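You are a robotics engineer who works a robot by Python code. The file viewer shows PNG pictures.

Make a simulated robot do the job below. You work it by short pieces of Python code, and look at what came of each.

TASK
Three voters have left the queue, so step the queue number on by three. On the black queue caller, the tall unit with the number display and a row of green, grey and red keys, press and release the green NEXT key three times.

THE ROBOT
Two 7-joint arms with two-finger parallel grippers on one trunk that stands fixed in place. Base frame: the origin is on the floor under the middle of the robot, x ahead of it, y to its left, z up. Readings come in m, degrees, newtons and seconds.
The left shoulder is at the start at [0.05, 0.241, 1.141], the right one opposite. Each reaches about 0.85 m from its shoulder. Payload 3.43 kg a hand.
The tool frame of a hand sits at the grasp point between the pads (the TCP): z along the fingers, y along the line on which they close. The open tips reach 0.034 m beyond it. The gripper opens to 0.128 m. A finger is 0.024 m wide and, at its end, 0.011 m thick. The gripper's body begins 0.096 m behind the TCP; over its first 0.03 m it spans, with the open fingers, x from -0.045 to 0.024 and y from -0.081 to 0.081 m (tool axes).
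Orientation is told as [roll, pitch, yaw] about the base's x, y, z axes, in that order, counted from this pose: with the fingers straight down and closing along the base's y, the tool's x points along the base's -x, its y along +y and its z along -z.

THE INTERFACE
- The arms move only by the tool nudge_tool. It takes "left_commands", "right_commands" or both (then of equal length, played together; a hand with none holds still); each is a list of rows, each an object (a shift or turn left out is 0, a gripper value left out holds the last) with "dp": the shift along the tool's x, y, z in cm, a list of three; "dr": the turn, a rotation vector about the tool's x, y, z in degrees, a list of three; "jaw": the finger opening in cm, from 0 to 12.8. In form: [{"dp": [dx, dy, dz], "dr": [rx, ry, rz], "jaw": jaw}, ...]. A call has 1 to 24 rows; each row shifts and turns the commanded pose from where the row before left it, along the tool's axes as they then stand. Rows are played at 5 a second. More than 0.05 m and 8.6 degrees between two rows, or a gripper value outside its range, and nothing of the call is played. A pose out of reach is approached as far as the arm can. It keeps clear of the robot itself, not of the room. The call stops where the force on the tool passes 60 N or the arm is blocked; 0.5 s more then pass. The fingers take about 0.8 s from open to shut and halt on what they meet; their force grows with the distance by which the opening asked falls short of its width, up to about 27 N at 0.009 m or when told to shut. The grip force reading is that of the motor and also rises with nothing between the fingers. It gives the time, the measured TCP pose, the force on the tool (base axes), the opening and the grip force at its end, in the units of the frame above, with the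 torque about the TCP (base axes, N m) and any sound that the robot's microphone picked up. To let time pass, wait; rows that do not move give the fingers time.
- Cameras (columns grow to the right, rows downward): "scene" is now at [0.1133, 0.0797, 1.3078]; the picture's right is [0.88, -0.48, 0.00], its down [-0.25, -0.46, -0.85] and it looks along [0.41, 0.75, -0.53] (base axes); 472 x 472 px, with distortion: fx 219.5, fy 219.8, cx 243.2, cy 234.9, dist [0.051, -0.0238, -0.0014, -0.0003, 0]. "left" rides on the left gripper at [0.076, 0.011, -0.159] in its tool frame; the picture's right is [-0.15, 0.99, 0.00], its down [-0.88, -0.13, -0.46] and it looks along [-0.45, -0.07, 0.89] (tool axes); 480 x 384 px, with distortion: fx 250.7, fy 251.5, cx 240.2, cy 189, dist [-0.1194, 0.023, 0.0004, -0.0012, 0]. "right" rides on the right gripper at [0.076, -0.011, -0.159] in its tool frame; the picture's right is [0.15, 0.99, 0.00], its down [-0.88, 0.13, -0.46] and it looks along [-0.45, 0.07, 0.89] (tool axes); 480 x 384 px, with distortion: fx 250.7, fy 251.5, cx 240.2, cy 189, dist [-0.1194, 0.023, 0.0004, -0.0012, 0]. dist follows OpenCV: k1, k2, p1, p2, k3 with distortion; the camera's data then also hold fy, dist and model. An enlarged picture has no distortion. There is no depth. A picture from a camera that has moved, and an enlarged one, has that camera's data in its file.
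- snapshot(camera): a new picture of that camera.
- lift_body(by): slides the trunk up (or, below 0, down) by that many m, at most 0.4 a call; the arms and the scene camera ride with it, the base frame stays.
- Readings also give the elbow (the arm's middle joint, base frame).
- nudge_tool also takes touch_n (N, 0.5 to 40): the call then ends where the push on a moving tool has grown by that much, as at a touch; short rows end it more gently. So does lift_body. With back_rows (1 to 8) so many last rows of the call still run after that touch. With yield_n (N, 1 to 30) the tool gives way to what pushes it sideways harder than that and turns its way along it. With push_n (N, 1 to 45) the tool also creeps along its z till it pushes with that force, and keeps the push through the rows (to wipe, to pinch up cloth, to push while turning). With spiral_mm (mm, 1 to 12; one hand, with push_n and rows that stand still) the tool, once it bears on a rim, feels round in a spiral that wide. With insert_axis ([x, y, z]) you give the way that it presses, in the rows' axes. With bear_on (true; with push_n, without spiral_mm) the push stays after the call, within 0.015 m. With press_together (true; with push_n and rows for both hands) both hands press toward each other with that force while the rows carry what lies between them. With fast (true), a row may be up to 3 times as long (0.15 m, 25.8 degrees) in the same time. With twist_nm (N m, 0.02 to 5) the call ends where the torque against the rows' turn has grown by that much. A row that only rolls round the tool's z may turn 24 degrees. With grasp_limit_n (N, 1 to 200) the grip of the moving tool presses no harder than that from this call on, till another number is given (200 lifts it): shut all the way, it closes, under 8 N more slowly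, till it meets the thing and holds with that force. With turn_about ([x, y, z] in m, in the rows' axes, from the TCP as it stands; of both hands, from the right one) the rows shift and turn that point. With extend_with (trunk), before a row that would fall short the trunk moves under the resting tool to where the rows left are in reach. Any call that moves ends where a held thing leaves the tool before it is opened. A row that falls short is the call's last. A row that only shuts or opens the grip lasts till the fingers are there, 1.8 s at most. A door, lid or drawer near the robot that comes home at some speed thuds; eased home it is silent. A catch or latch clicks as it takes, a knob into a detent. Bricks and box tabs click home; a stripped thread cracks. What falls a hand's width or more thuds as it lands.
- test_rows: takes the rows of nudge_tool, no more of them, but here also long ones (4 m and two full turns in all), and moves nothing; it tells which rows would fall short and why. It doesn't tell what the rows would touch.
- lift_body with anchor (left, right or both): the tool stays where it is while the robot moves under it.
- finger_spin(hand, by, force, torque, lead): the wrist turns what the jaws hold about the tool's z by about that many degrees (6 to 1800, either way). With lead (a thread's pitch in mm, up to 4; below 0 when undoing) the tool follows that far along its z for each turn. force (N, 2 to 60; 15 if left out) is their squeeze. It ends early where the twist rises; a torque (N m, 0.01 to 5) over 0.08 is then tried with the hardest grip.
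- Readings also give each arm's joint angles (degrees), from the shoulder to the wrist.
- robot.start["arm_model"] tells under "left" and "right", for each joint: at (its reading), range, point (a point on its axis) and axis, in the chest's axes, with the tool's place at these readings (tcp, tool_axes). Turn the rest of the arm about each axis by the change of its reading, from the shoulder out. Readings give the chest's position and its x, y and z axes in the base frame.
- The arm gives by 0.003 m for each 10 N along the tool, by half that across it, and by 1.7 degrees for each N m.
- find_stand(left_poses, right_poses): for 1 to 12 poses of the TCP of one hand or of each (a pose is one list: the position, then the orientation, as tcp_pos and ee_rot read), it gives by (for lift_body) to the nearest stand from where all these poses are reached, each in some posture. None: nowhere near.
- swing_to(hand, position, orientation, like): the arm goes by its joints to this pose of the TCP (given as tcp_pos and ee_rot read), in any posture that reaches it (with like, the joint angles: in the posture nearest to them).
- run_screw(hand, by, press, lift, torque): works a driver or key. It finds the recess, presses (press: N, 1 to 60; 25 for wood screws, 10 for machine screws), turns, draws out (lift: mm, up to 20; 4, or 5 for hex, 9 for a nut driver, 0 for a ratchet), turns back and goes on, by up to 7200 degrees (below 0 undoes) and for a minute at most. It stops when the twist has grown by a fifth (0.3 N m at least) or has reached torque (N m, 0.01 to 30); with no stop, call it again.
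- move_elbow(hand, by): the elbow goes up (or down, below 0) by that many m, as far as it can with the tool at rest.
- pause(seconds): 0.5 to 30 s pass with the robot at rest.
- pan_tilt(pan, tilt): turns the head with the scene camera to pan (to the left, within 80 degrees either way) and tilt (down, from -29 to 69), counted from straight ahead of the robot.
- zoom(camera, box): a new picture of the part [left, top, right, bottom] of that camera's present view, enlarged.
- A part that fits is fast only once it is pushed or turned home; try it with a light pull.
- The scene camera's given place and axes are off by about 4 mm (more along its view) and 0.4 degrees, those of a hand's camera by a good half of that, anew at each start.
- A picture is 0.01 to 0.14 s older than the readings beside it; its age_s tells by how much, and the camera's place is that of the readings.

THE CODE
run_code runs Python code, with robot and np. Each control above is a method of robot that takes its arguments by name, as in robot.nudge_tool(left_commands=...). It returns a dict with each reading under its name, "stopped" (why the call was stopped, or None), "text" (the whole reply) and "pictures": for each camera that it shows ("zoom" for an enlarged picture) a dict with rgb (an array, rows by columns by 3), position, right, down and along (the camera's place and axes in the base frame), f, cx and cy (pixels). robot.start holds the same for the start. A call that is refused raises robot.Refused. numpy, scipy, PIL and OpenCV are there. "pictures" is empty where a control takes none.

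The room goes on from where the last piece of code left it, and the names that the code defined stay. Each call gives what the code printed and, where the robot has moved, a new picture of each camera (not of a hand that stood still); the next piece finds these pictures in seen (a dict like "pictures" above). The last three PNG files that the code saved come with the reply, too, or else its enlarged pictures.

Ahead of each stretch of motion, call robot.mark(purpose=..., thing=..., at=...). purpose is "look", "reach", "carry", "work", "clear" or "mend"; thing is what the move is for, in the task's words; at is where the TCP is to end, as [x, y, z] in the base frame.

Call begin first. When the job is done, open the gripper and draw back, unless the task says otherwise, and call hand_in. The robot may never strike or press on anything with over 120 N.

Request:
begin()

```text
The code runs in /workdir/runs/start0.
clock: 0.0
left_tcp_pos: [0.305, 0.386, 1.0972]
left_ee_rot: [0.0, 0.0, 0.0]
left_force: [0.1, 0.9, -0.7]
left_moment: [0.0, -0.02, -0.02]
left_grip_width: 0.1282
left_finger_force: 0.0
left_joint angles: [11.2, 114.7, 13.1, 117.5, 123.4, -99.1, 30.6]
left_elbow: [0.042, 0.5203, 1.2754]
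right_tcp_pos: [0.4374, 0.0478, 1.0472]
right_ee_rot: [0.0, -0.1, 0.0]
right_force: [-0.2, -0.3, 0.2]
right_moment: [0.04, 0.03, 0.0]
right_grip_width: 0.128
right_finger_force: 0.0
right_joint angles: [97.7, 0.6, -73.2, 76.5, -86.3, 108.1, -102.4]
right_elbow: [0.3589, -0.225, 1.1861]
trunk travel left (down, up): [-0.312, 0.089]
chest position: [0.0014, 0.0002, 1.1411]
chest axes: [[1.0, 0.0, 0.0], [0.0, 1.0, 0.0], [0.0, 0.0, 1.0]]
head pan, tilt: [61.5, 31.8]
at 0 s; pictures: scene, right, left
```

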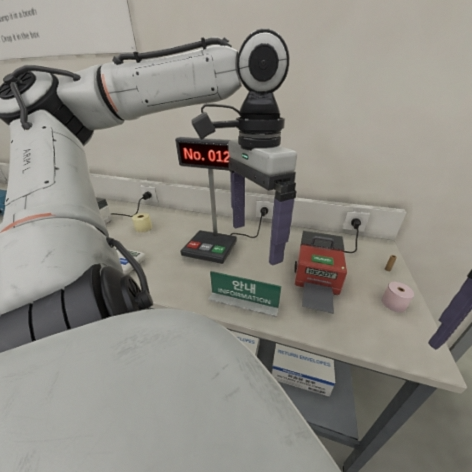

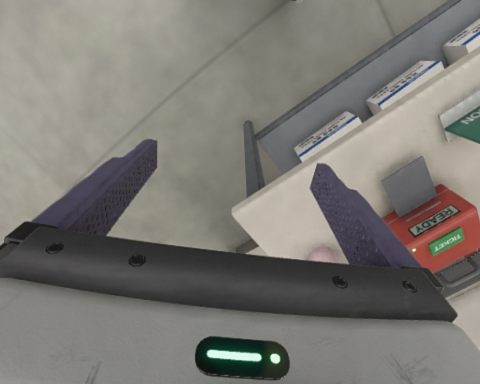

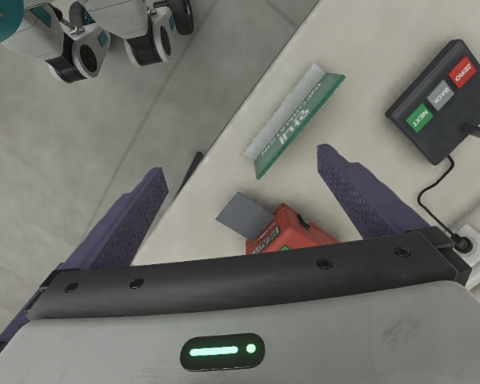

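```python
from PIL import Image
print({k:(v if k not in('pictures','arm_model','text') else '..') for k,v in robot.start.items()})
P=robot.start['pictures']
for k,v in P.items(): print(k,{a:b for a,b in v.items() if a!='rgb'})
z1=robot.zoom(camera='scene',box=[170,215,250,275]); 
z2=robot.zoom(camera='left',box=[380,50,480,150])
z3=robot.zoom(camera='scene',box=[150,120,310,320])
for i,z in enumerate([z1,z2,z3]):
    p=z['pictures']['zoom']; print({a:b for a,b in p.items() if a!='rgb'},p['rgb'].shape)
    Image.fromarray(p['rgb']).save(f'z{i}.png')
```

```text
{'stopped': None, 'text': '..', 'clock': 0.0, 'left_tcp_pos': [0.305, 0.386, 1.0972], 'left_ee_rot': [0.0, 0.0, 0.0], 'left_force': [0.1, 0.9, -0.7], 'left_moment': [0.0, -0.02, -0.02], 'left_grip_width': 0.1282, 'left_finger_force': 0.0, 'left_joint angles': [11.2, 114.7, 13.1, 117.5, 123.4, -99.1, 30.6], 'left_elbow': [0.042, 0.5203, 1.2754], 'right_tcp_pos': [0.4374, 0.0478, 1.0472], 'right_ee_rot': [0.0, -0.1, 0.0], 'right_force': [-0.2, -0.3, 0.2], 'right_moment': [0.04, 0.03, 0.0], 'right_grip_width': 0.128, 'right_finger_force': 0.0, 'right_joint angles': [97.7, 0.6, -73.2, 76.5, -86.3, 108.1, -102.4], 'right_elbow': [0.3589, -0.225, 1.1861], 'trunk travel left (down, up)': [-0.312, 0.089], 'chest position': [0.0014, 0.0002, 1.1411], 'chest axes': [[1.0, 0.0, 0.0], [0.0, 1.0, 0.0], [0.0, 0.0, 1.0]], 'head pan, tilt': [61.5, 31.8], 'pictures': '..', 'arm_model': '..'}
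scene {'position': array([0.1133, 0.0797, 1.3078]), 'right': array([ 0.8789, -0.477 ,  0.    ]), 'down': array([-0.251 , -0.4625, -0.8503]), 'along': array([ 0.4056,  0.7474, -0.5262]), 'f': 219.5, 'cx': 243.2, 'cy': 234.9, 'fy': 219.8, 'dist': array([ 0.051 , -0.0238, -0.0014, -0.0003,  0.    ]), 'model': 'radial', 'age_s': 0.056}
right {'position': array([0.3608, 0.038 , 1.2075]), 'right': array([-1.437e-01,  9.896e-01, -4.000e-04]), 'down': array([0.8801, 0.1279, 0.4571]), 'along': array([ 0.4524,  0.0654, -0.8894]), 'f': 250.7, 'cx': 240.2, 'cy': 189.0, 'fy': 251.5, 'dist': array([-0.1194,  0.023 ,  0.0004, -0.0012,  0.    ]), 'model': 'radial', 'age_s': 0.032}
left {'position': array([0.2302, 0.3966, 1.2564]), 'right': array([1.471e-01, 9.891e-01, 5.000e-04]), 'down': array([ 0.8801, -0.1311,  0.4562]), 'along': array([ 0.4513, -0.0666, -0.8898]), 'f': 250.7, 'cx': 240.2, 'cy': 189.0, 'fy': 251.5, 'dist': array([-0.1194,  0.023 ,  0.0004, -0.0012,  0.    ]), 'model': 'radial', 'age_s': 0.051}
{'position': array([0.1133, 0.0797, 1.3078]), 'right': array([ 0.8789, -0.477 ,  0.    ]), 'down': array([-0.251 , -0.4625, -0.8503]), 'along': array([ 0.4056,  0.7474, -0.5262]), 'f': 1301.3, 'cx': 431.7, 'cy': 176.1, 'age_s': 0.056} (472, 472, 3)
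{'position': array([0.2302, 0.3966, 1.2564]), 'right': array([1.471e-01, 9.891e-01, 5.000e-04]), 'down': array([ 0.8801, -0.1311,  0.4562]), 'along': array([ 0.4513, -0.0666, -0.8898]), 'f': 801.2, 'cx': -438.5, 'cy': 513.7, 'age_s': 0.051} (384, 480, 3)
{'position': array([0.1133, 0.0797, 1.3078]), 'right': array([ 0.8789, -0.477 ,  0.    ]), 'down': array([-0.251 , -0.4625, -0.8503]), 'along': array([ 0.4056,  0.7474, -0.5262]), 'f': 524.2, 'cx': 266.8, 'cy': 270.0, 'age_s': 0.056} (472, 472, 3)
at 0 s; pictures: z0.png, z1.png, z2.png
```

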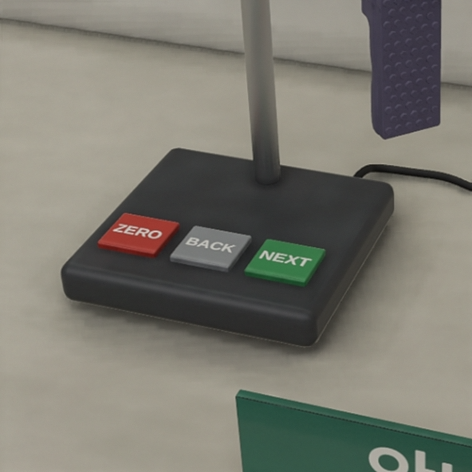

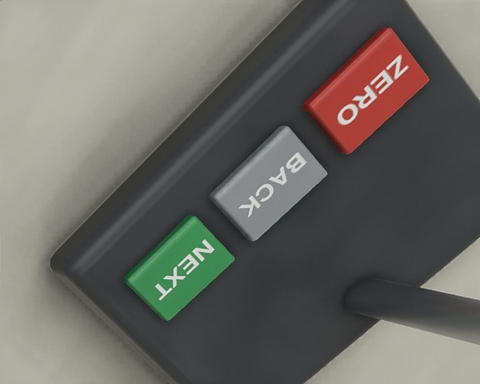

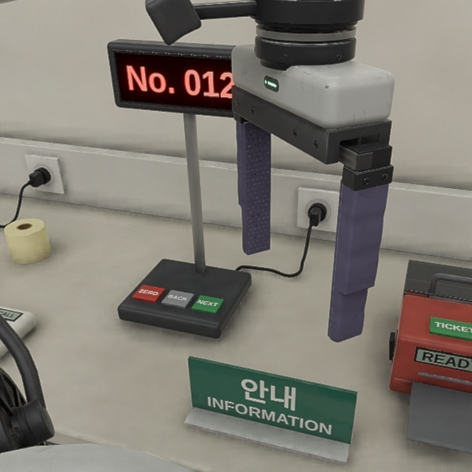

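```python
import cv2
def ray(p,u,v):
    if 'dist' in p:
        K=np.array([[p['f'],0,p['cx']],[0,p['fy'],p['cy']],[0,0,1]])
        x,y=cv2.undistortPoints(np.array([[[u,v]]],float),K,np.array(p['dist']))[0,0]
    else: x,y=(u-p['cx'])/p['f'],(v-p['cy'])/p['f']
    d=x*p['right']+y*p['down']+p['along']; return np.array(p['position']),d/np.linalg.norm(d)
def tri(*rs):
    A=sum(np.eye(3)-np.outer(d,d) for o,d in rs); b=sum((np.eye(3)-np.outer(d,d))@o for o,d in rs)
    X=np.linalg.solve(A,b); return X,[round(float(np.linalg.norm(np.cross(X-o,d))),4) for o,d in rs]
def atz(r,z): o,d=r; return o+d*(z-o[2])/d[2]
S=z1['pictures']['zoom'];L=z2['pictures']['zoom'];S2=z3['pictures']['zoom']
np.set_printoptions(precision=4,suppress=True)
pts={'next':((285,259),(180,268)),'back':((210,246),(270,184)),'zero':((138,232),(369,91)),
'n_fl':((245,270),(193,216)),'n_fr':((305,282),(126,280)),'n_br':((326,249),(166,320)),'n_bl':((267,238),(235,258)),
'z_fl':((98,243),(389,28)),'z_bl':((125,213),(429,79)),'pole':((268,179),(360,298))}
for k,(a,b) in pts.items(): print(k,*tri(ray(S,*a),ray(L,*b)))
z4=robot.zoom(camera='left',box=[240,0,480,240])
z5=robot.zoom(camera='scene',box=[60,180,200,320])
Image.fromarray(z4['pictures']['zoom']['rgb']).save('a.png');Image.fromarray(z5['pictures']['zoom']['rgb']).save('b.png')
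```

```text
next [0.3449 0.6888 0.8493] [0.0021, 0.0021]
back [0.3107 0.7245 0.8482] [0.0028, 0.0028]
zero [0.2761 0.7586 0.849 ] [0.0032, 0.0032]
n_fl [0.3205 0.6916 0.8476] [0.0026, 0.0026]
n_fr [0.3477 0.6654 0.8462] [0.0022, 0.0022]
n_br [0.3708 0.6866 0.8495] [0.0017, 0.0017]
n_bl [0.3437 0.7144 0.8496] [0.0022, 0.0022]
z_fl [0.2517 0.7629 0.8459] [0.0034, 0.0034]
z_bl [0.2753 0.7839 0.8487] [0.0029, 0.0029]
pole [0.3741 0.7852 0.8452] [0.0029, 0.0029]
at 0 s; pictures: a.png, b.png
```

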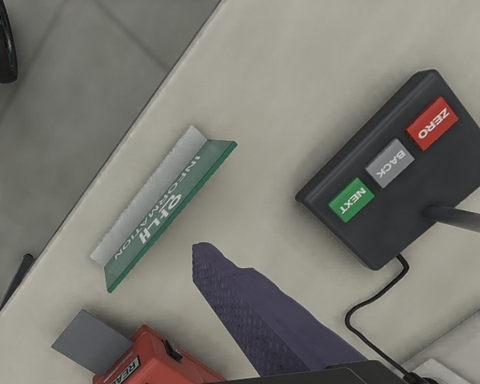

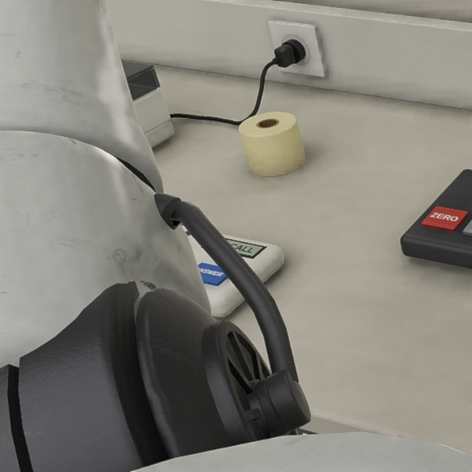

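```python
from scipy.spatial.transform import Rotation as Rot, Slerp
L2=z4['pictures']['zoom']
print('sign',tri(ray(S2,188,356),ray(L2,237,142)),tri(ray(S2,357,392),ray(L2,108,292)))
b=np.array([0.713,0.701,0]); b/=np.linalg.norm(b); pole=np.array([0.374,0.785,0.845])
for uv in [(108,42),(116,106),(232,47),(232,116)]:
    o,d=ray(S2,*uv); t=((pole-0.02*b-o)@b)/(d@b); print('disp',o+t*d)
R0=np.diag([-1.,1,-1])
def Rof(e): return Rot.from_euler('xyz',e,degrees=True).as_matrix()@R0
def rows_from(p0,Ra,poses,jaws=None):
    rows=[];p=np.array(p0);R=Ra
    for i,(q,Q) in enumerate(poses):
        r={'dp':(R.T@(q-p)*100).tolist(),'dr':Rot.from_matrix(R.T@Q).as_rotvec(degrees=True).tolist()}
        if jaws is not None: r['jaw']=float(jaws[i])
        rows.append(r);p=q;R=Q
    return rows
key=np.array([0.3453,0.6892,0.849])
Rg=Rof([0,-20,44.5]); print(Rg)
tip=key+0.005*b+[0,0,0.04]
hover=tip-0.034*Rg[:,2]; print(hover)
p0=np.array(robot.start['left_tcp_pos']);Ra=Rof(robot.start['left_ee_rot'])
N=14; sl=Slerp([0,1],Rot.from_matrix([Ra,Rg]))
c=np.array([hover[0]-0.015,hover[1]-0.05,1.04])
poses=[]
for i in range(1,N+1):
    t=i/N; s=t*t*(3-2*t)
    poses.append(((1-s)**2*p0+2*s*(1-s)*c+s*s*hover, sl(min(1,s*1.1)).as_matrix()))
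rows=rows_from(p0,Ra,poses,[max(0,12.8*(1-(i+1)/7)) for i in range(N)])
print([(round(np.linalg.norm(r['dp']),1),round(np.linalg.norm(r['dr']),1)) for r in rows])
print(robot.test_rows(left_commands=rows)['text'])
```

```text
sign (array([0.2597, 0.5384, 0.8959]), [0.0029, 0.0029]) (array([0.3996, 0.3986, 0.8939]), [0.0012, 0.0012])
disp [0.2872 0.8447 1.1984]
disp [0.2856 0.8464 1.114 ]
disp [0.4108 0.7191 1.2   ]
disp [0.4085 0.7213 1.114 ]
[[-0.6702 -0.7009  0.2439]
 [-0.6586  0.7133  0.2397]
 [-0.342   0.     -0.9397]]
[0.3406 0.6846 0.9209]
[(np.float64(0.7), np.float64(0.8)), (np.float64(2.0), np.float64(2.2)), (np.float64(3.0), np.float64(3.3)), (np.float64(3.7), np.float64(4.3)), (np.float64(4.0), np.float64(5.0)), (np.float64(4.0), np.float64(5.5)), (np.float64(3.9), np.float64(5.7)), (np.float64(3.6), np.float64(5.7)), (np.float64(3.1), np.float64(5.5)), (np.float64(2.7), np.float64(5.0)), (np.float64(2.2), np.float64(4.3)), (np.float64(1.7), np.float64(1.5)), (np.float64(1.1), np.float64(0.0)), (np.float64(0.4), np.float64(0.0))]
every row is in reach
at 0 s; pictures: scene
```

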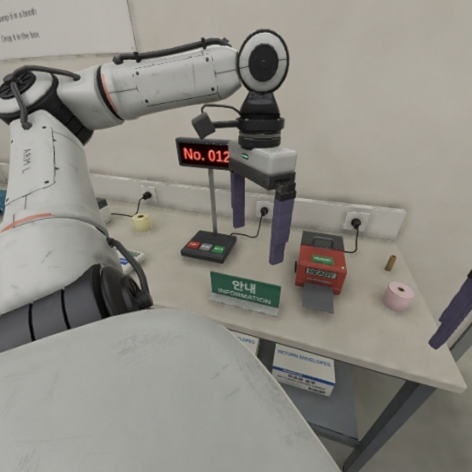

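```python
robot.mark(purpose='reach',thing='green NEXT key',at=hover.tolist())
r=robot.nudge_tool(left_commands=rows); print(r['text'])
za=robot.zoom(camera='scene',box=[180,205,260,285]); zb=robot.zoom(camera='left',box=[170,100,310,220]); zc=robot.zoom(camera='scene',box=[160,115,260,195])
for n,z in zip('abc',[za,zb,zc]): Image.fromarray(z['pictures']['zoom']['rgb']).save(n+'.png')
```

```text
clock: 3.2
left_tcp_pos: [0.3414, 0.6849, 0.9231]
left_ee_rot: [0.2, -19.8, 44.5]
left_force: [0.0, 0.4, -1.0]
left_moment: [-0.02, 0.03, 0.01]
left_grip_width: 0.0
left_finger_force: 18.6
left_joint angles: [38.1, 109.0, -54.3, 92.1, 92.9, -58.7, 35.5]
left_elbow: [0.0062, 0.5398, 1.2164]
right_tcp_pos: [0.4375, 0.0478, 1.0472]
right_ee_rot: [0.0, -0.1, 0.0]
right_force: [-1.1, 0.2, 0.0]
right_moment: [0.04, 0.0, -0.02]
right_grip_width: 0.128
right_finger_force: 0.1
right_joint angles: [97.7, 0.6, -73.2, 76.5, -86.3, 108.1, -102.4]
right_elbow: [0.359, -0.2231, 1.1887]
left joints allow a turn about the tool's z of: [200.0, -130.0]
trunk travel left (down, up): [-0.312, 0.089]
chest position: [0.0014, 0.0002, 1.1412]
chest axes: [[1.0, 0.0, 0.0], [0.0, 1.0, 0.0], [0.0, 0.0, 1.0]]
head pan, tilt: [61.5, 31.8]
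at 3 s; pictures: scene, left, a.png, b.png, c.png
```

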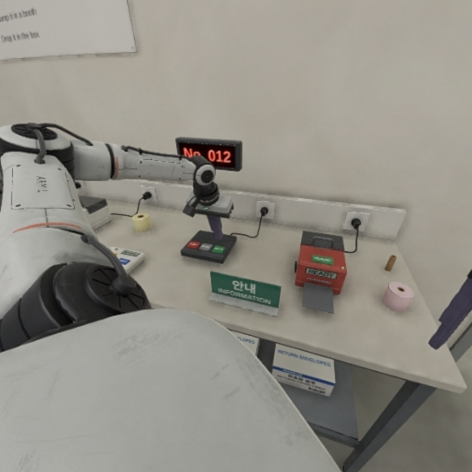

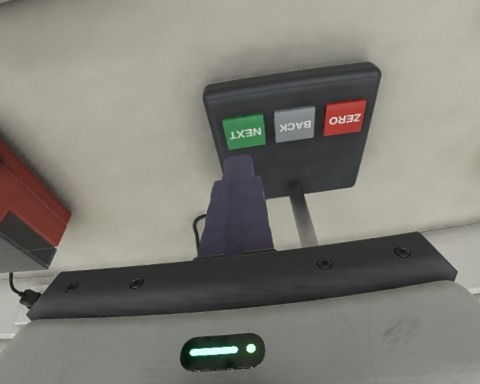

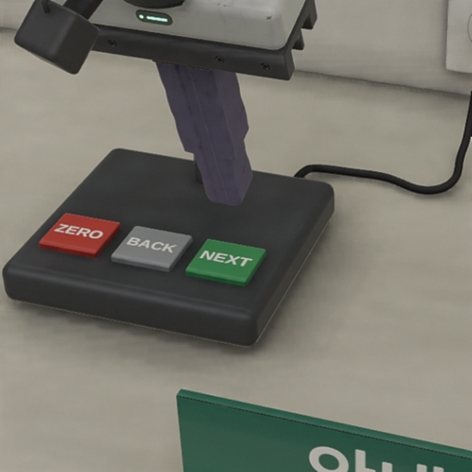

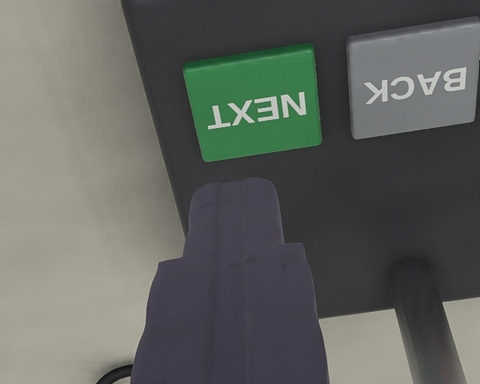

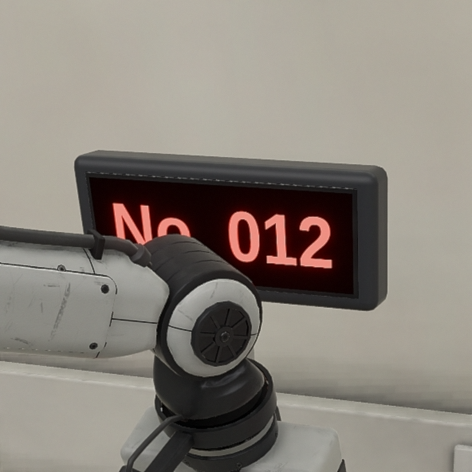

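```python
L3=zb['pictures']['zoom'];S3=za['pictures']['zoom']
for k,uv in {'next':(256,109),'n_br':(203,161),'n_bl':(322,144),'n_fl':(315,50),'n_fr':(184,69)}.items():
    print(k,tri(ray(L3,*uv),ray(L,*pts[k][1])),tri(ray(L3,*uv),ray(L,*pts[k][1]),ray(S,*pts[k][0])),atz(ray(L3,*uv),0.849))
Rn=Rof(r['left_ee_rot']);pn=np.array(r['left_tcp_pos']);tipn=pn+0.034*Rn[:,2];print('tip',tipn)
def proj(p,X):
    d=X-p['position'];z=d@p['along'];return p['cx']+p['f']*(d@p['right'])/z,p['cy']+p['f']*(d@p['down'])/z
print(proj(L3,tipn),proj(L3,tipn+0.008*Rn[:,0]),proj(S3,tipn))
print(tri(ray(L3,233,181),ray(S3,226,203)))
```

```text
next (array([0.3542, 0.7061, 0.825 ]), [0.0005, 0.0005]) (array([0.3475, 0.6976, 0.8411]), [0.0016, 0.0036, 0.002]) [0.3427 0.6953 0.849 ]
n_br (array([0.3809, 0.703 , 0.8266]), [0.0005, 0.0005]) (array([0.3742, 0.6961, 0.8402]), [0.0017, 0.0034, 0.002]) [0.3674 0.6933 0.849 ]
n_bl (array([0.3537, 0.7349, 0.8229]), [0.0004, 0.0004]) (array([0.3459, 0.7228, 0.842 ]), [0.0018, 0.0035, 0.0019]) [0.3412 0.7199 0.849 ]
n_fl (array([0.3296, 0.7119, 0.818 ]), [0.0001, 0.0001]) (array([0.3224, 0.6999, 0.8399]), [0.0018, 0.004, 0.0023]) [0.3179 0.6971 0.849 ]
n_fr (array([0.356 , 0.6786, 0.8249]), [0.0001, 0.0001]) (array([0.3501, 0.6728, 0.8386]), [0.0015, 0.0035, 0.0021]) [0.3437 0.6704 0.849 ]
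tip [0.3495 0.6931 0.8911]
(np.float64(244.21448835766628), np.float64(214.70530046322358)) (np.float64(239.7528462733969), np.float64(186.23440098901125)) (np.float64(229.70219735340766), np.float64(195.5780303140861))
(array([0.3424, 0.6835, 0.8926]), [0.0011, 0.0011])
at 3 s; pictures: none, as the robot has not moved
```

```python
from scipy.optimize import least_squares
zd=robot.zoom(camera='left',box=[195,50,395,210]); L4=zd['pictures']['zoom']
Image.fromarray(L4['rgb']).resize((960,768),Image.LANCZOS).save('a.png')
Image.fromarray(L['rgb']).resize((960,768),Image.LANCZOS).save('b.png')
Image.fromarray(S3['rgb']).resize((944,944),Image.LANCZOS).save('c.png')
print({a:b_ for a,b_ in L3.items() if a!='rgb'},{a:b_ for a,b_ in L4.items() if a!='rgb'})
print(zd['text'])
```

```text
{'position': array([0.2441, 0.6032, 1.0465]), 'right': array([-0.5957,  0.8015,  0.0525]), 'down': array([0.5726, 0.3779, 0.7275]), 'along': array([ 0.5632,  0.4634, -0.6841]), 'f': 787.4, 'cx': 240.2, 'cy': 285.8, 'age_s': 0.031} {'position': array([0.2441, 0.6032, 1.0465]), 'right': array([-0.5957,  0.8015,  0.0525]), 'down': array([0.5726, 0.3779, 0.7275]), 'along': array([ 0.5632,  0.4634, -0.6841]), 'f': 555.1, 'cx': 104.3, 'cy': 335.3, 'age_s': 0.031}
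2.21 times; it has an f, cx and cy of its own
at 3 s; pictures: a.png, b.png, c.png
```

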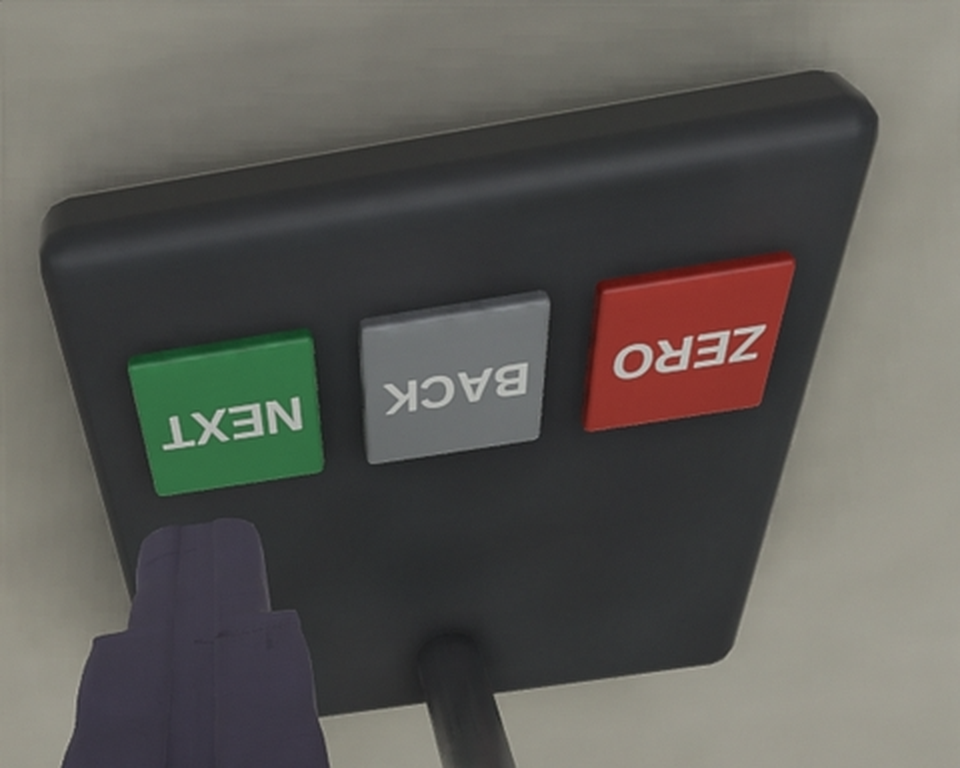

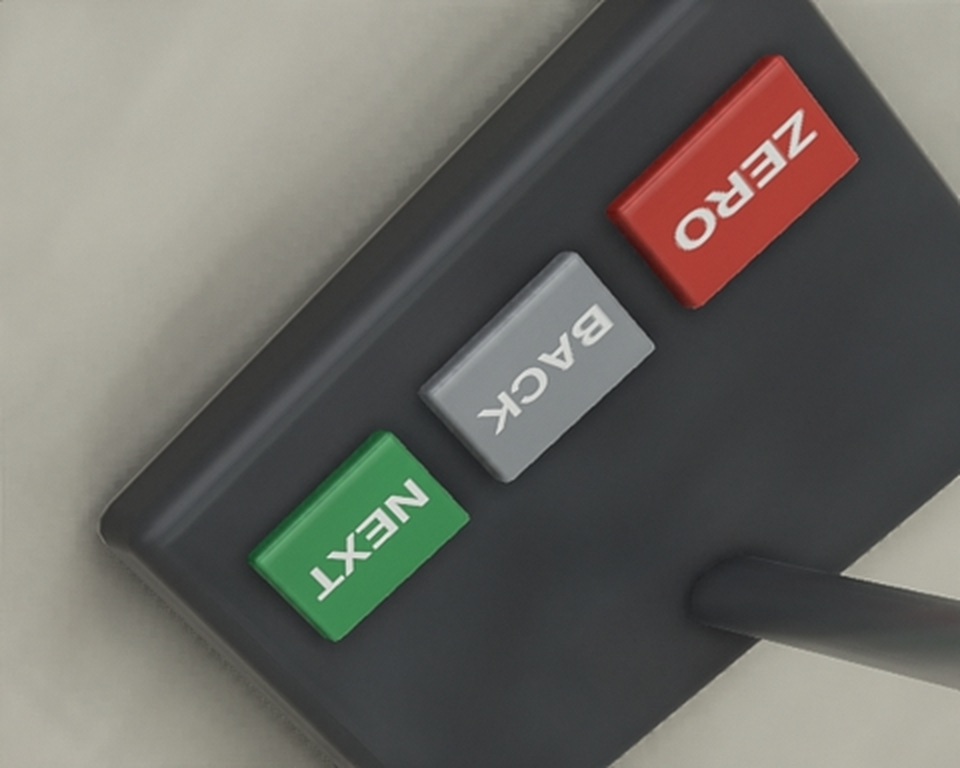

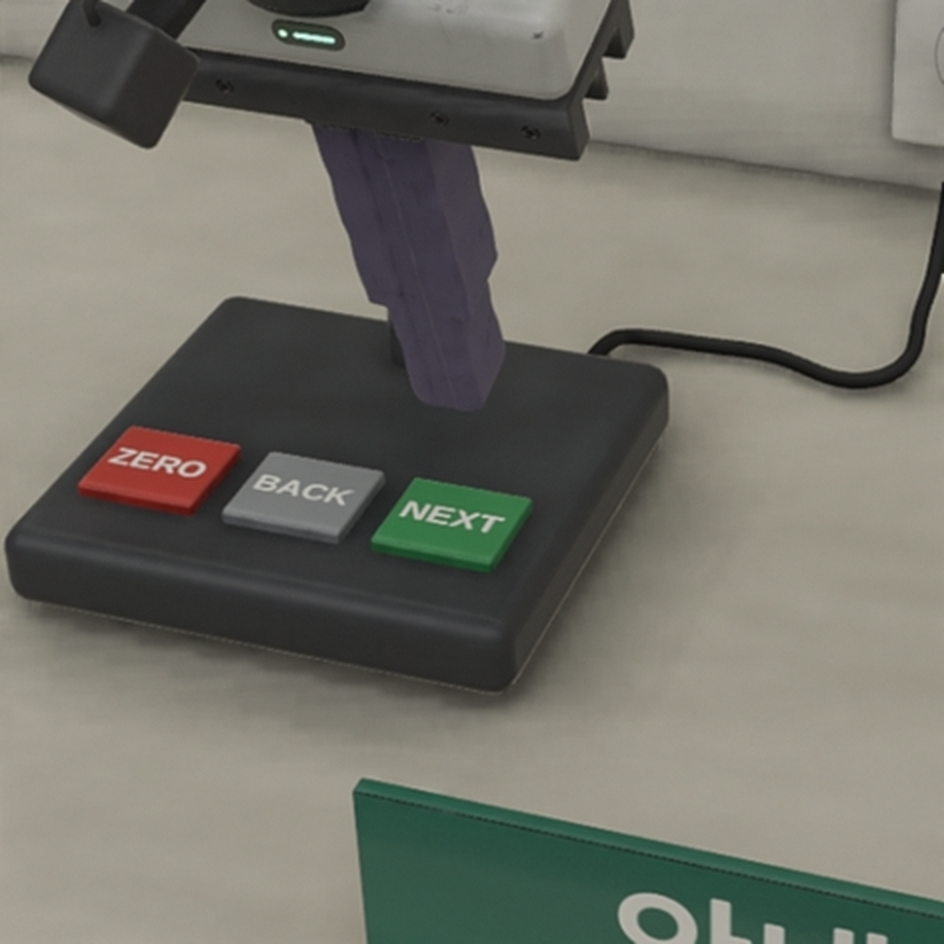

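```python
obs={'next':[(233,424),(368,539),(451,518)],'back':[(457,388),(546,368),(303,491)],'zero':[(690,352),(745,182),(158,464)],
'n_br':[(157,497),(333,643),(532,497)],'n_bl':[(325,472),(471,517),(414,477)],'z_bl':[(761,405),(860,159),(129,425)],'z_br':[(584,433),(695,310),(242,444)],
'tip':[(200,520),None,(450,407)]}
names=list(obs);cams=[L4,L,S3]
def pj(p,e,X):
    Rc=np.array([p['right'],p['down'],p['along']]); d=Rot.from_rotvec(e[3:]).apply(Rc@(X-p['position'])-e[:3])
    return np.array([p['cx']+p['f']*d[0]/d[2],p['cy']+p['f']*d[1]/d[2]])
def res(x):
    eh,es,ex=x[:6],x[6:12],x[12:18];X=x[18:].reshape(-1,3);o=[]
    for n,Xi in zip(names,X):
        for j,uv in enumerate(obs[n]):
            if uv: o+=list((pj(cams[j],[eh+ex,eh,es][j],Xi)-np.array(uv)/2)/(2 if n=='tip' else 0.7))
    o+=list(eh[:3]/0.002)+list(eh[3:]/np.radians(0.22))+list(es[:3]/[0.004,0.004,0.006])+list(es[3:]/np.radians(0.4))+list(ex[:3]/0.0007)+list(ex[3:]/np.radians(0.1))
    t=Rn.T@(X[-1]-pn); o+=list((t-[0.008,0,0.033])/[0.003,0.001,0.0015])
    o+=list((X[:7,2]-X[:7,2].mean())/0.001)
    return np.array(o)
x0=np.r_[np.zeros(18),np.concatenate([atz(ray(L4,*(np.array(obs[n][0])/2)),0.84 if n!='tip' else .89) for n in names])]
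s=least_squares(res,x0,x_scale=0.001);C=np.linalg.inv(s.jac.T@s.jac)
print(s.cost,s.x[:18]);print(dict(zip(names,s.x[18:].reshape(-1,3))),np.sqrt(np.diag(C))[18:21]);print(Rn.T@(s.x[-3:]-pn))
```

```text
10.307904608905622 [-0.0003 -0.0008 -0.0012 -0.0037 -0.0039  0.0035 -0.0011  0.      0.0025
  0.0042 -0.0016  0.0054 -0.0001  0.0003  0.0002  0.0004  0.0007 -0.0008]
{'next': array([0.3477, 0.7014, 0.8363]), 'back': array([0.3119, 0.7362, 0.8364]), 'zero': array([0.2763, 0.7719, 0.8363]), 'n_br': array([0.3741, 0.6985, 0.8363]), 'n_bl': array([0.3459, 0.7269, 0.8361]), 'z_bl': array([0.275 , 0.7966, 0.8367]), 'z_br': array([0.3033, 0.7685, 0.8369]), 'tip': array([0.3425, 0.6851, 0.8876])} [0.0014 0.0016 0.0021]
[ 0.0112 -0.0007  0.0337]
at 3 s; pictures: none, as the robot has not moved
```

```python
def shift_rows(ds,R=Rg): return [{'dp':(R.T@np.array(d)*100).tolist()} for d in ds]
def brief(r): 
    print(r['stopped']); print('\n'.join(l for l in r['text'].split('\n') if not l.startswith(('right_','chest','head','trunk'))))
D=np.array([0.004,0.0145,-0.041])
above=pn+D
robot.mark(purpose='reach',thing='green NEXT key',at=above.tolist())
r=robot.nudge_tool(left_commands=shift_rows([D*[.3,.3,.2],D*[.4,.4,.35],D*[.25,.25,.3],D*[.05,.05,.15]])); brief(r)
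above=np.array(r['left_tcp_pos'])
Image.fromarray(robot.zoom(camera='left',box=[170,100,310,220])['pictures']['zoom']['rgb']).save('a.png')
robot.mark(purpose='work',thing='green NEXT key',at=(above-[0,0,0.013]).tolist())
r=robot.nudge_tool(left_commands=shift_rows([[0,0,-0.002]]*11+[[0,0,0.008]]*2),touch_n=5,back_rows=2); brief(r)
Image.fromarray(robot.zoom(camera='scene',box=[180,205,260,285])['pictures']['zoom']['rgb']).save('b.png')
Image.fromarray(robot.zoom(camera='scene',box=[160,115,260,195])['pictures']['zoom']['rgb']).save('c.png')
```

```text
None
clock: 4.4
left_tcp_pos: [0.346, 0.6989, 0.8806]
left_ee_rot: [0.2, -19.8, 44.5]
left_force: [0.1, 0.0, -0.3]
left_moment: [0.01, 0.0, -0.02]
left_grip_width: 0.0
left_finger_force: 18.4
left_joint angles: [36.5, 104.9, -58.0, 87.4, 91.7, -53.6, 34.1]
left_elbow: [0.0244, 0.5437, 1.2004]
left joints allow a turn about the tool's z of: [200.0, -140.0]
None
clock: 7.5
left_tcp_pos: [0.3454, 0.6995, 0.8868]
left_ee_rot: [0.2, -19.9, 44.5]
left_force: [0.5, 1.0, -1.0]
left_moment: [0.0, -0.01, -0.01]
left_grip_width: 0.0
left_finger_force: 18.5
left_joint angles: [36.6, 105.4, -57.4, 87.8, 92.0, -54.2, 34.0]
left_elbow: [0.0195, 0.5436, 1.2024]
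left joints allow a turn about the tool's z of: [200.0, -140.0]
a touch in row 8; it went on from row 12
heard: click
at 7 s; pictures: scene, left, a.png, b.png, c.png
```

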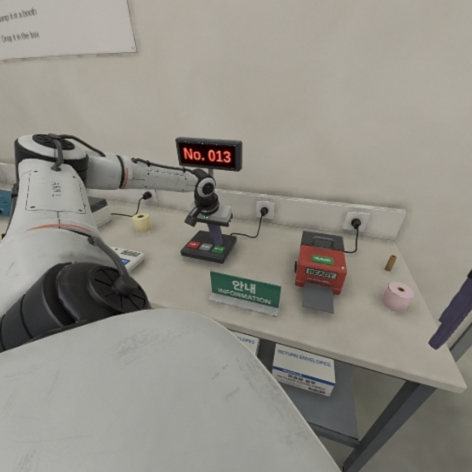

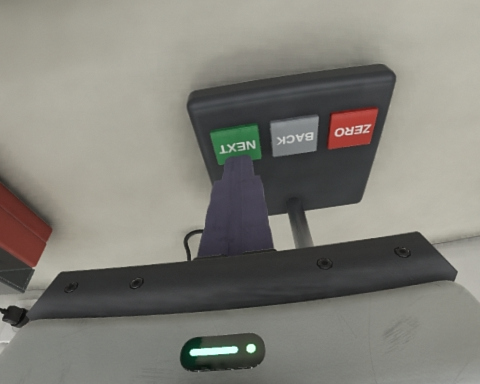

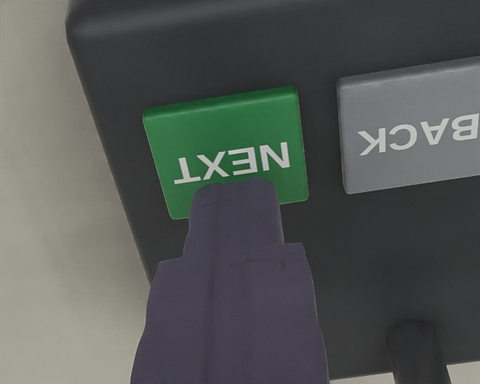

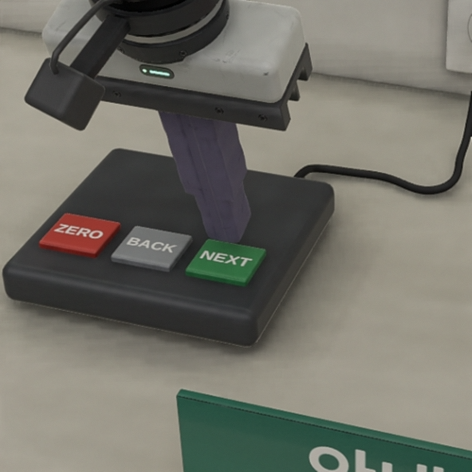

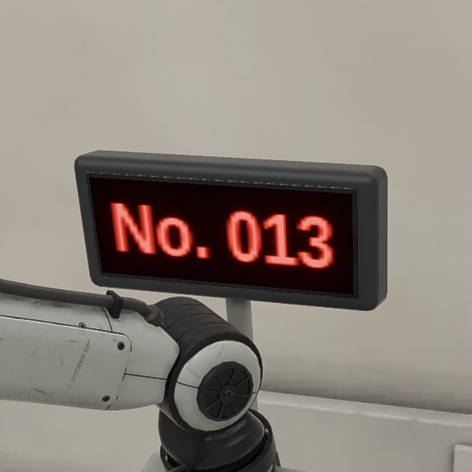

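```python
def press():
    robot.mark(purpose='work',thing='green NEXT key',at=[0.3455,0.6995,0.870])
    r=robot.nudge_tool(left_commands=shift_rows([[0,0,-0.004]]*2+[[0,0,-0.002]]*10+[[0,0,0.008]]*2),touch_n=5,back_rows=2); brief(r)
    Image.fromarray(robot.zoom(camera='scene',box=[140,125,290,275])['pictures']['zoom']['rgb']).save('c.png')
    return r
r=press()
```

```text
None
clock: 10.6
left_tcp_pos: [0.3443, 0.6977, 0.887]
left_ee_rot: [0.2, -19.8, 44.4]
left_force: [0.0, -0.2, 0.3]
left_moment: [0.01, 0.01, 0.02]
left_grip_width: 0.0
left_finger_force: 19.0
left_joint angles: [36.5, 105.6, -57.5, 88.1, 92.0, -54.0, 34.2]
left_elbow: [0.0188, 0.5447, 1.2029]
left joints allow a turn about the tool's z of: [200.0, -140.0]
a touch in row 9; it went on from row 13
heard: click
at 11 s; pictures: scene, c.png
```

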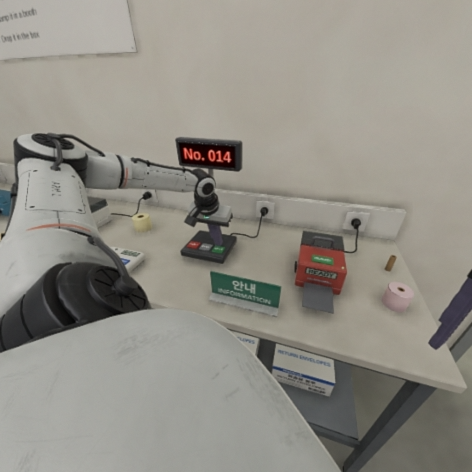

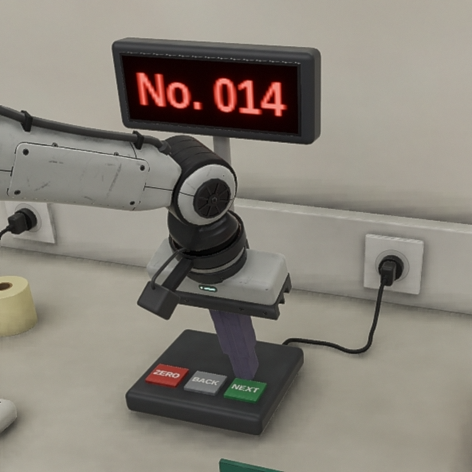

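```python
r=press()
```

```text
None
clock: 13.7
left_tcp_pos: [0.3448, 0.6981, 0.8869]
left_ee_rot: [0.2, -19.8, 44.4]
left_force: [0.0, -0.3, 0.7]
left_moment: [0.01, 0.01, 0.03]
left_grip_width: 0.0
left_finger_force: 18.5
left_joint angles: [36.3, 105.5, -57.2, 88.0, 92.0, -54.1, 34.2]
left_elbow: [0.0188, 0.5447, 1.2029]
left joints allow a turn about the tool's z of: [200.0, -130.0]
a touch in row 9; it went on from row 13
heard: click, click
at 14 s; pictures: scene, c.png
```

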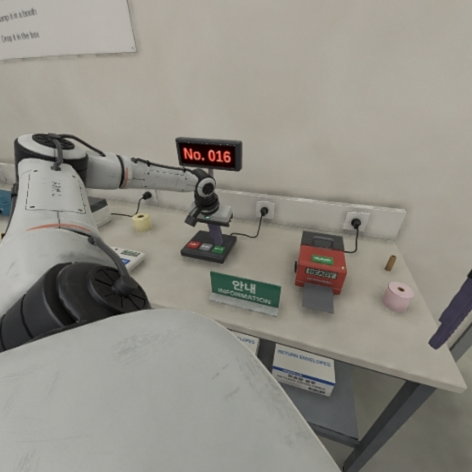

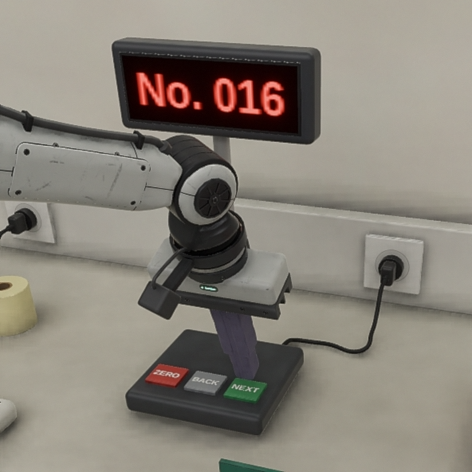

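```python
pn=np.array(r['left_tcp_pos']);D=np.array([-0.06,-0.10,0.16])
robot.mark(purpose='clear',thing='green NEXT key',at=(pn+D).tolist())
N=9;c=np.array([-0.01,-0.01,0.10]);ps=[np.zeros(3)]
for i in range(1,N+1):
    t=i/N;s=t*t*(3-2*t);ps.append(2*s*(1-s)*c+s*s*D)
rows=shift_rows(np.diff(ps,axis=0))
for i,w in enumerate(rows):
    if i>=2: w['jaw']=min(12.8,12.8*(i-1)/5)
r=robot.nudge_tool(left_commands=rows);brief(r)
Image.fromarray(robot.zoom(camera='scene',box=[160,115,260,195])['pictures']['zoom']['rgb']).save('a.png')
Image.fromarray(robot.zoom(camera='scene',box=[170,215,250,275])['pictures']['zoom']['rgb']).save('b.png')
```

```text
None
clock: 15.8
left_tcp_pos: [0.2845, 0.5978, 1.0456]
left_ee_rot: [0.1, -20.0, 44.6]
left_force: [0.1, -0.4, -0.2]
left_moment: [0.01, 0.03, -0.02]
left_grip_width: 0.1278
left_finger_force: 0.0
left_joint angles: [45.6, 128.3, -45.3, 113.1, 103.0, -70.9, 41.8]
left_elbow: [-0.0673, 0.4927, 1.2776]
left joints allow a turn about the tool's z of: [210.0, -140.0]
at 16 s; pictures: scene, left, a.png, b.png
```

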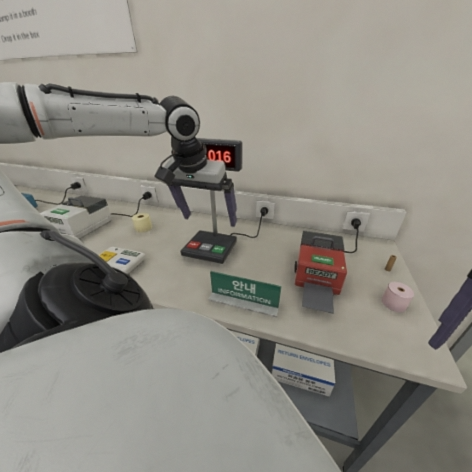

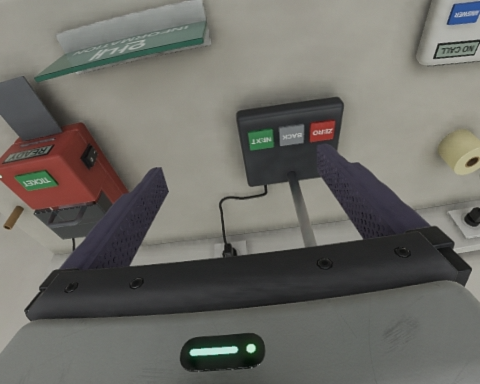

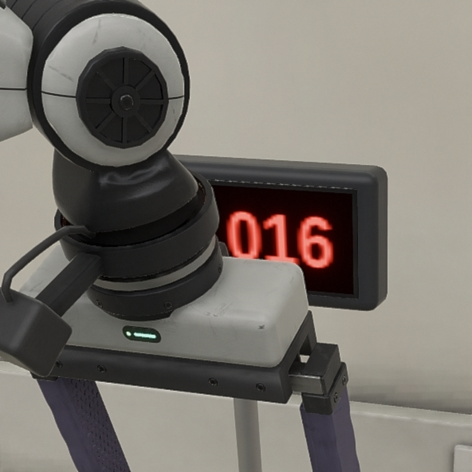

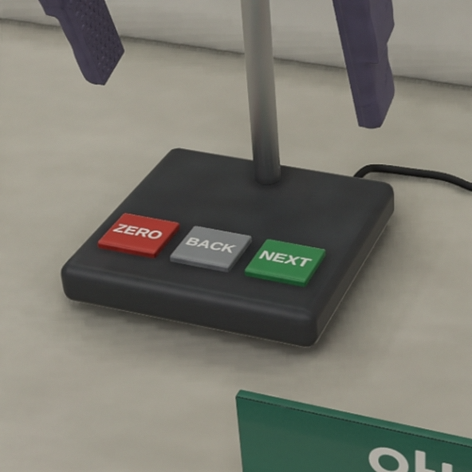

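Request:
hand_in()

```text
Handed in.
```

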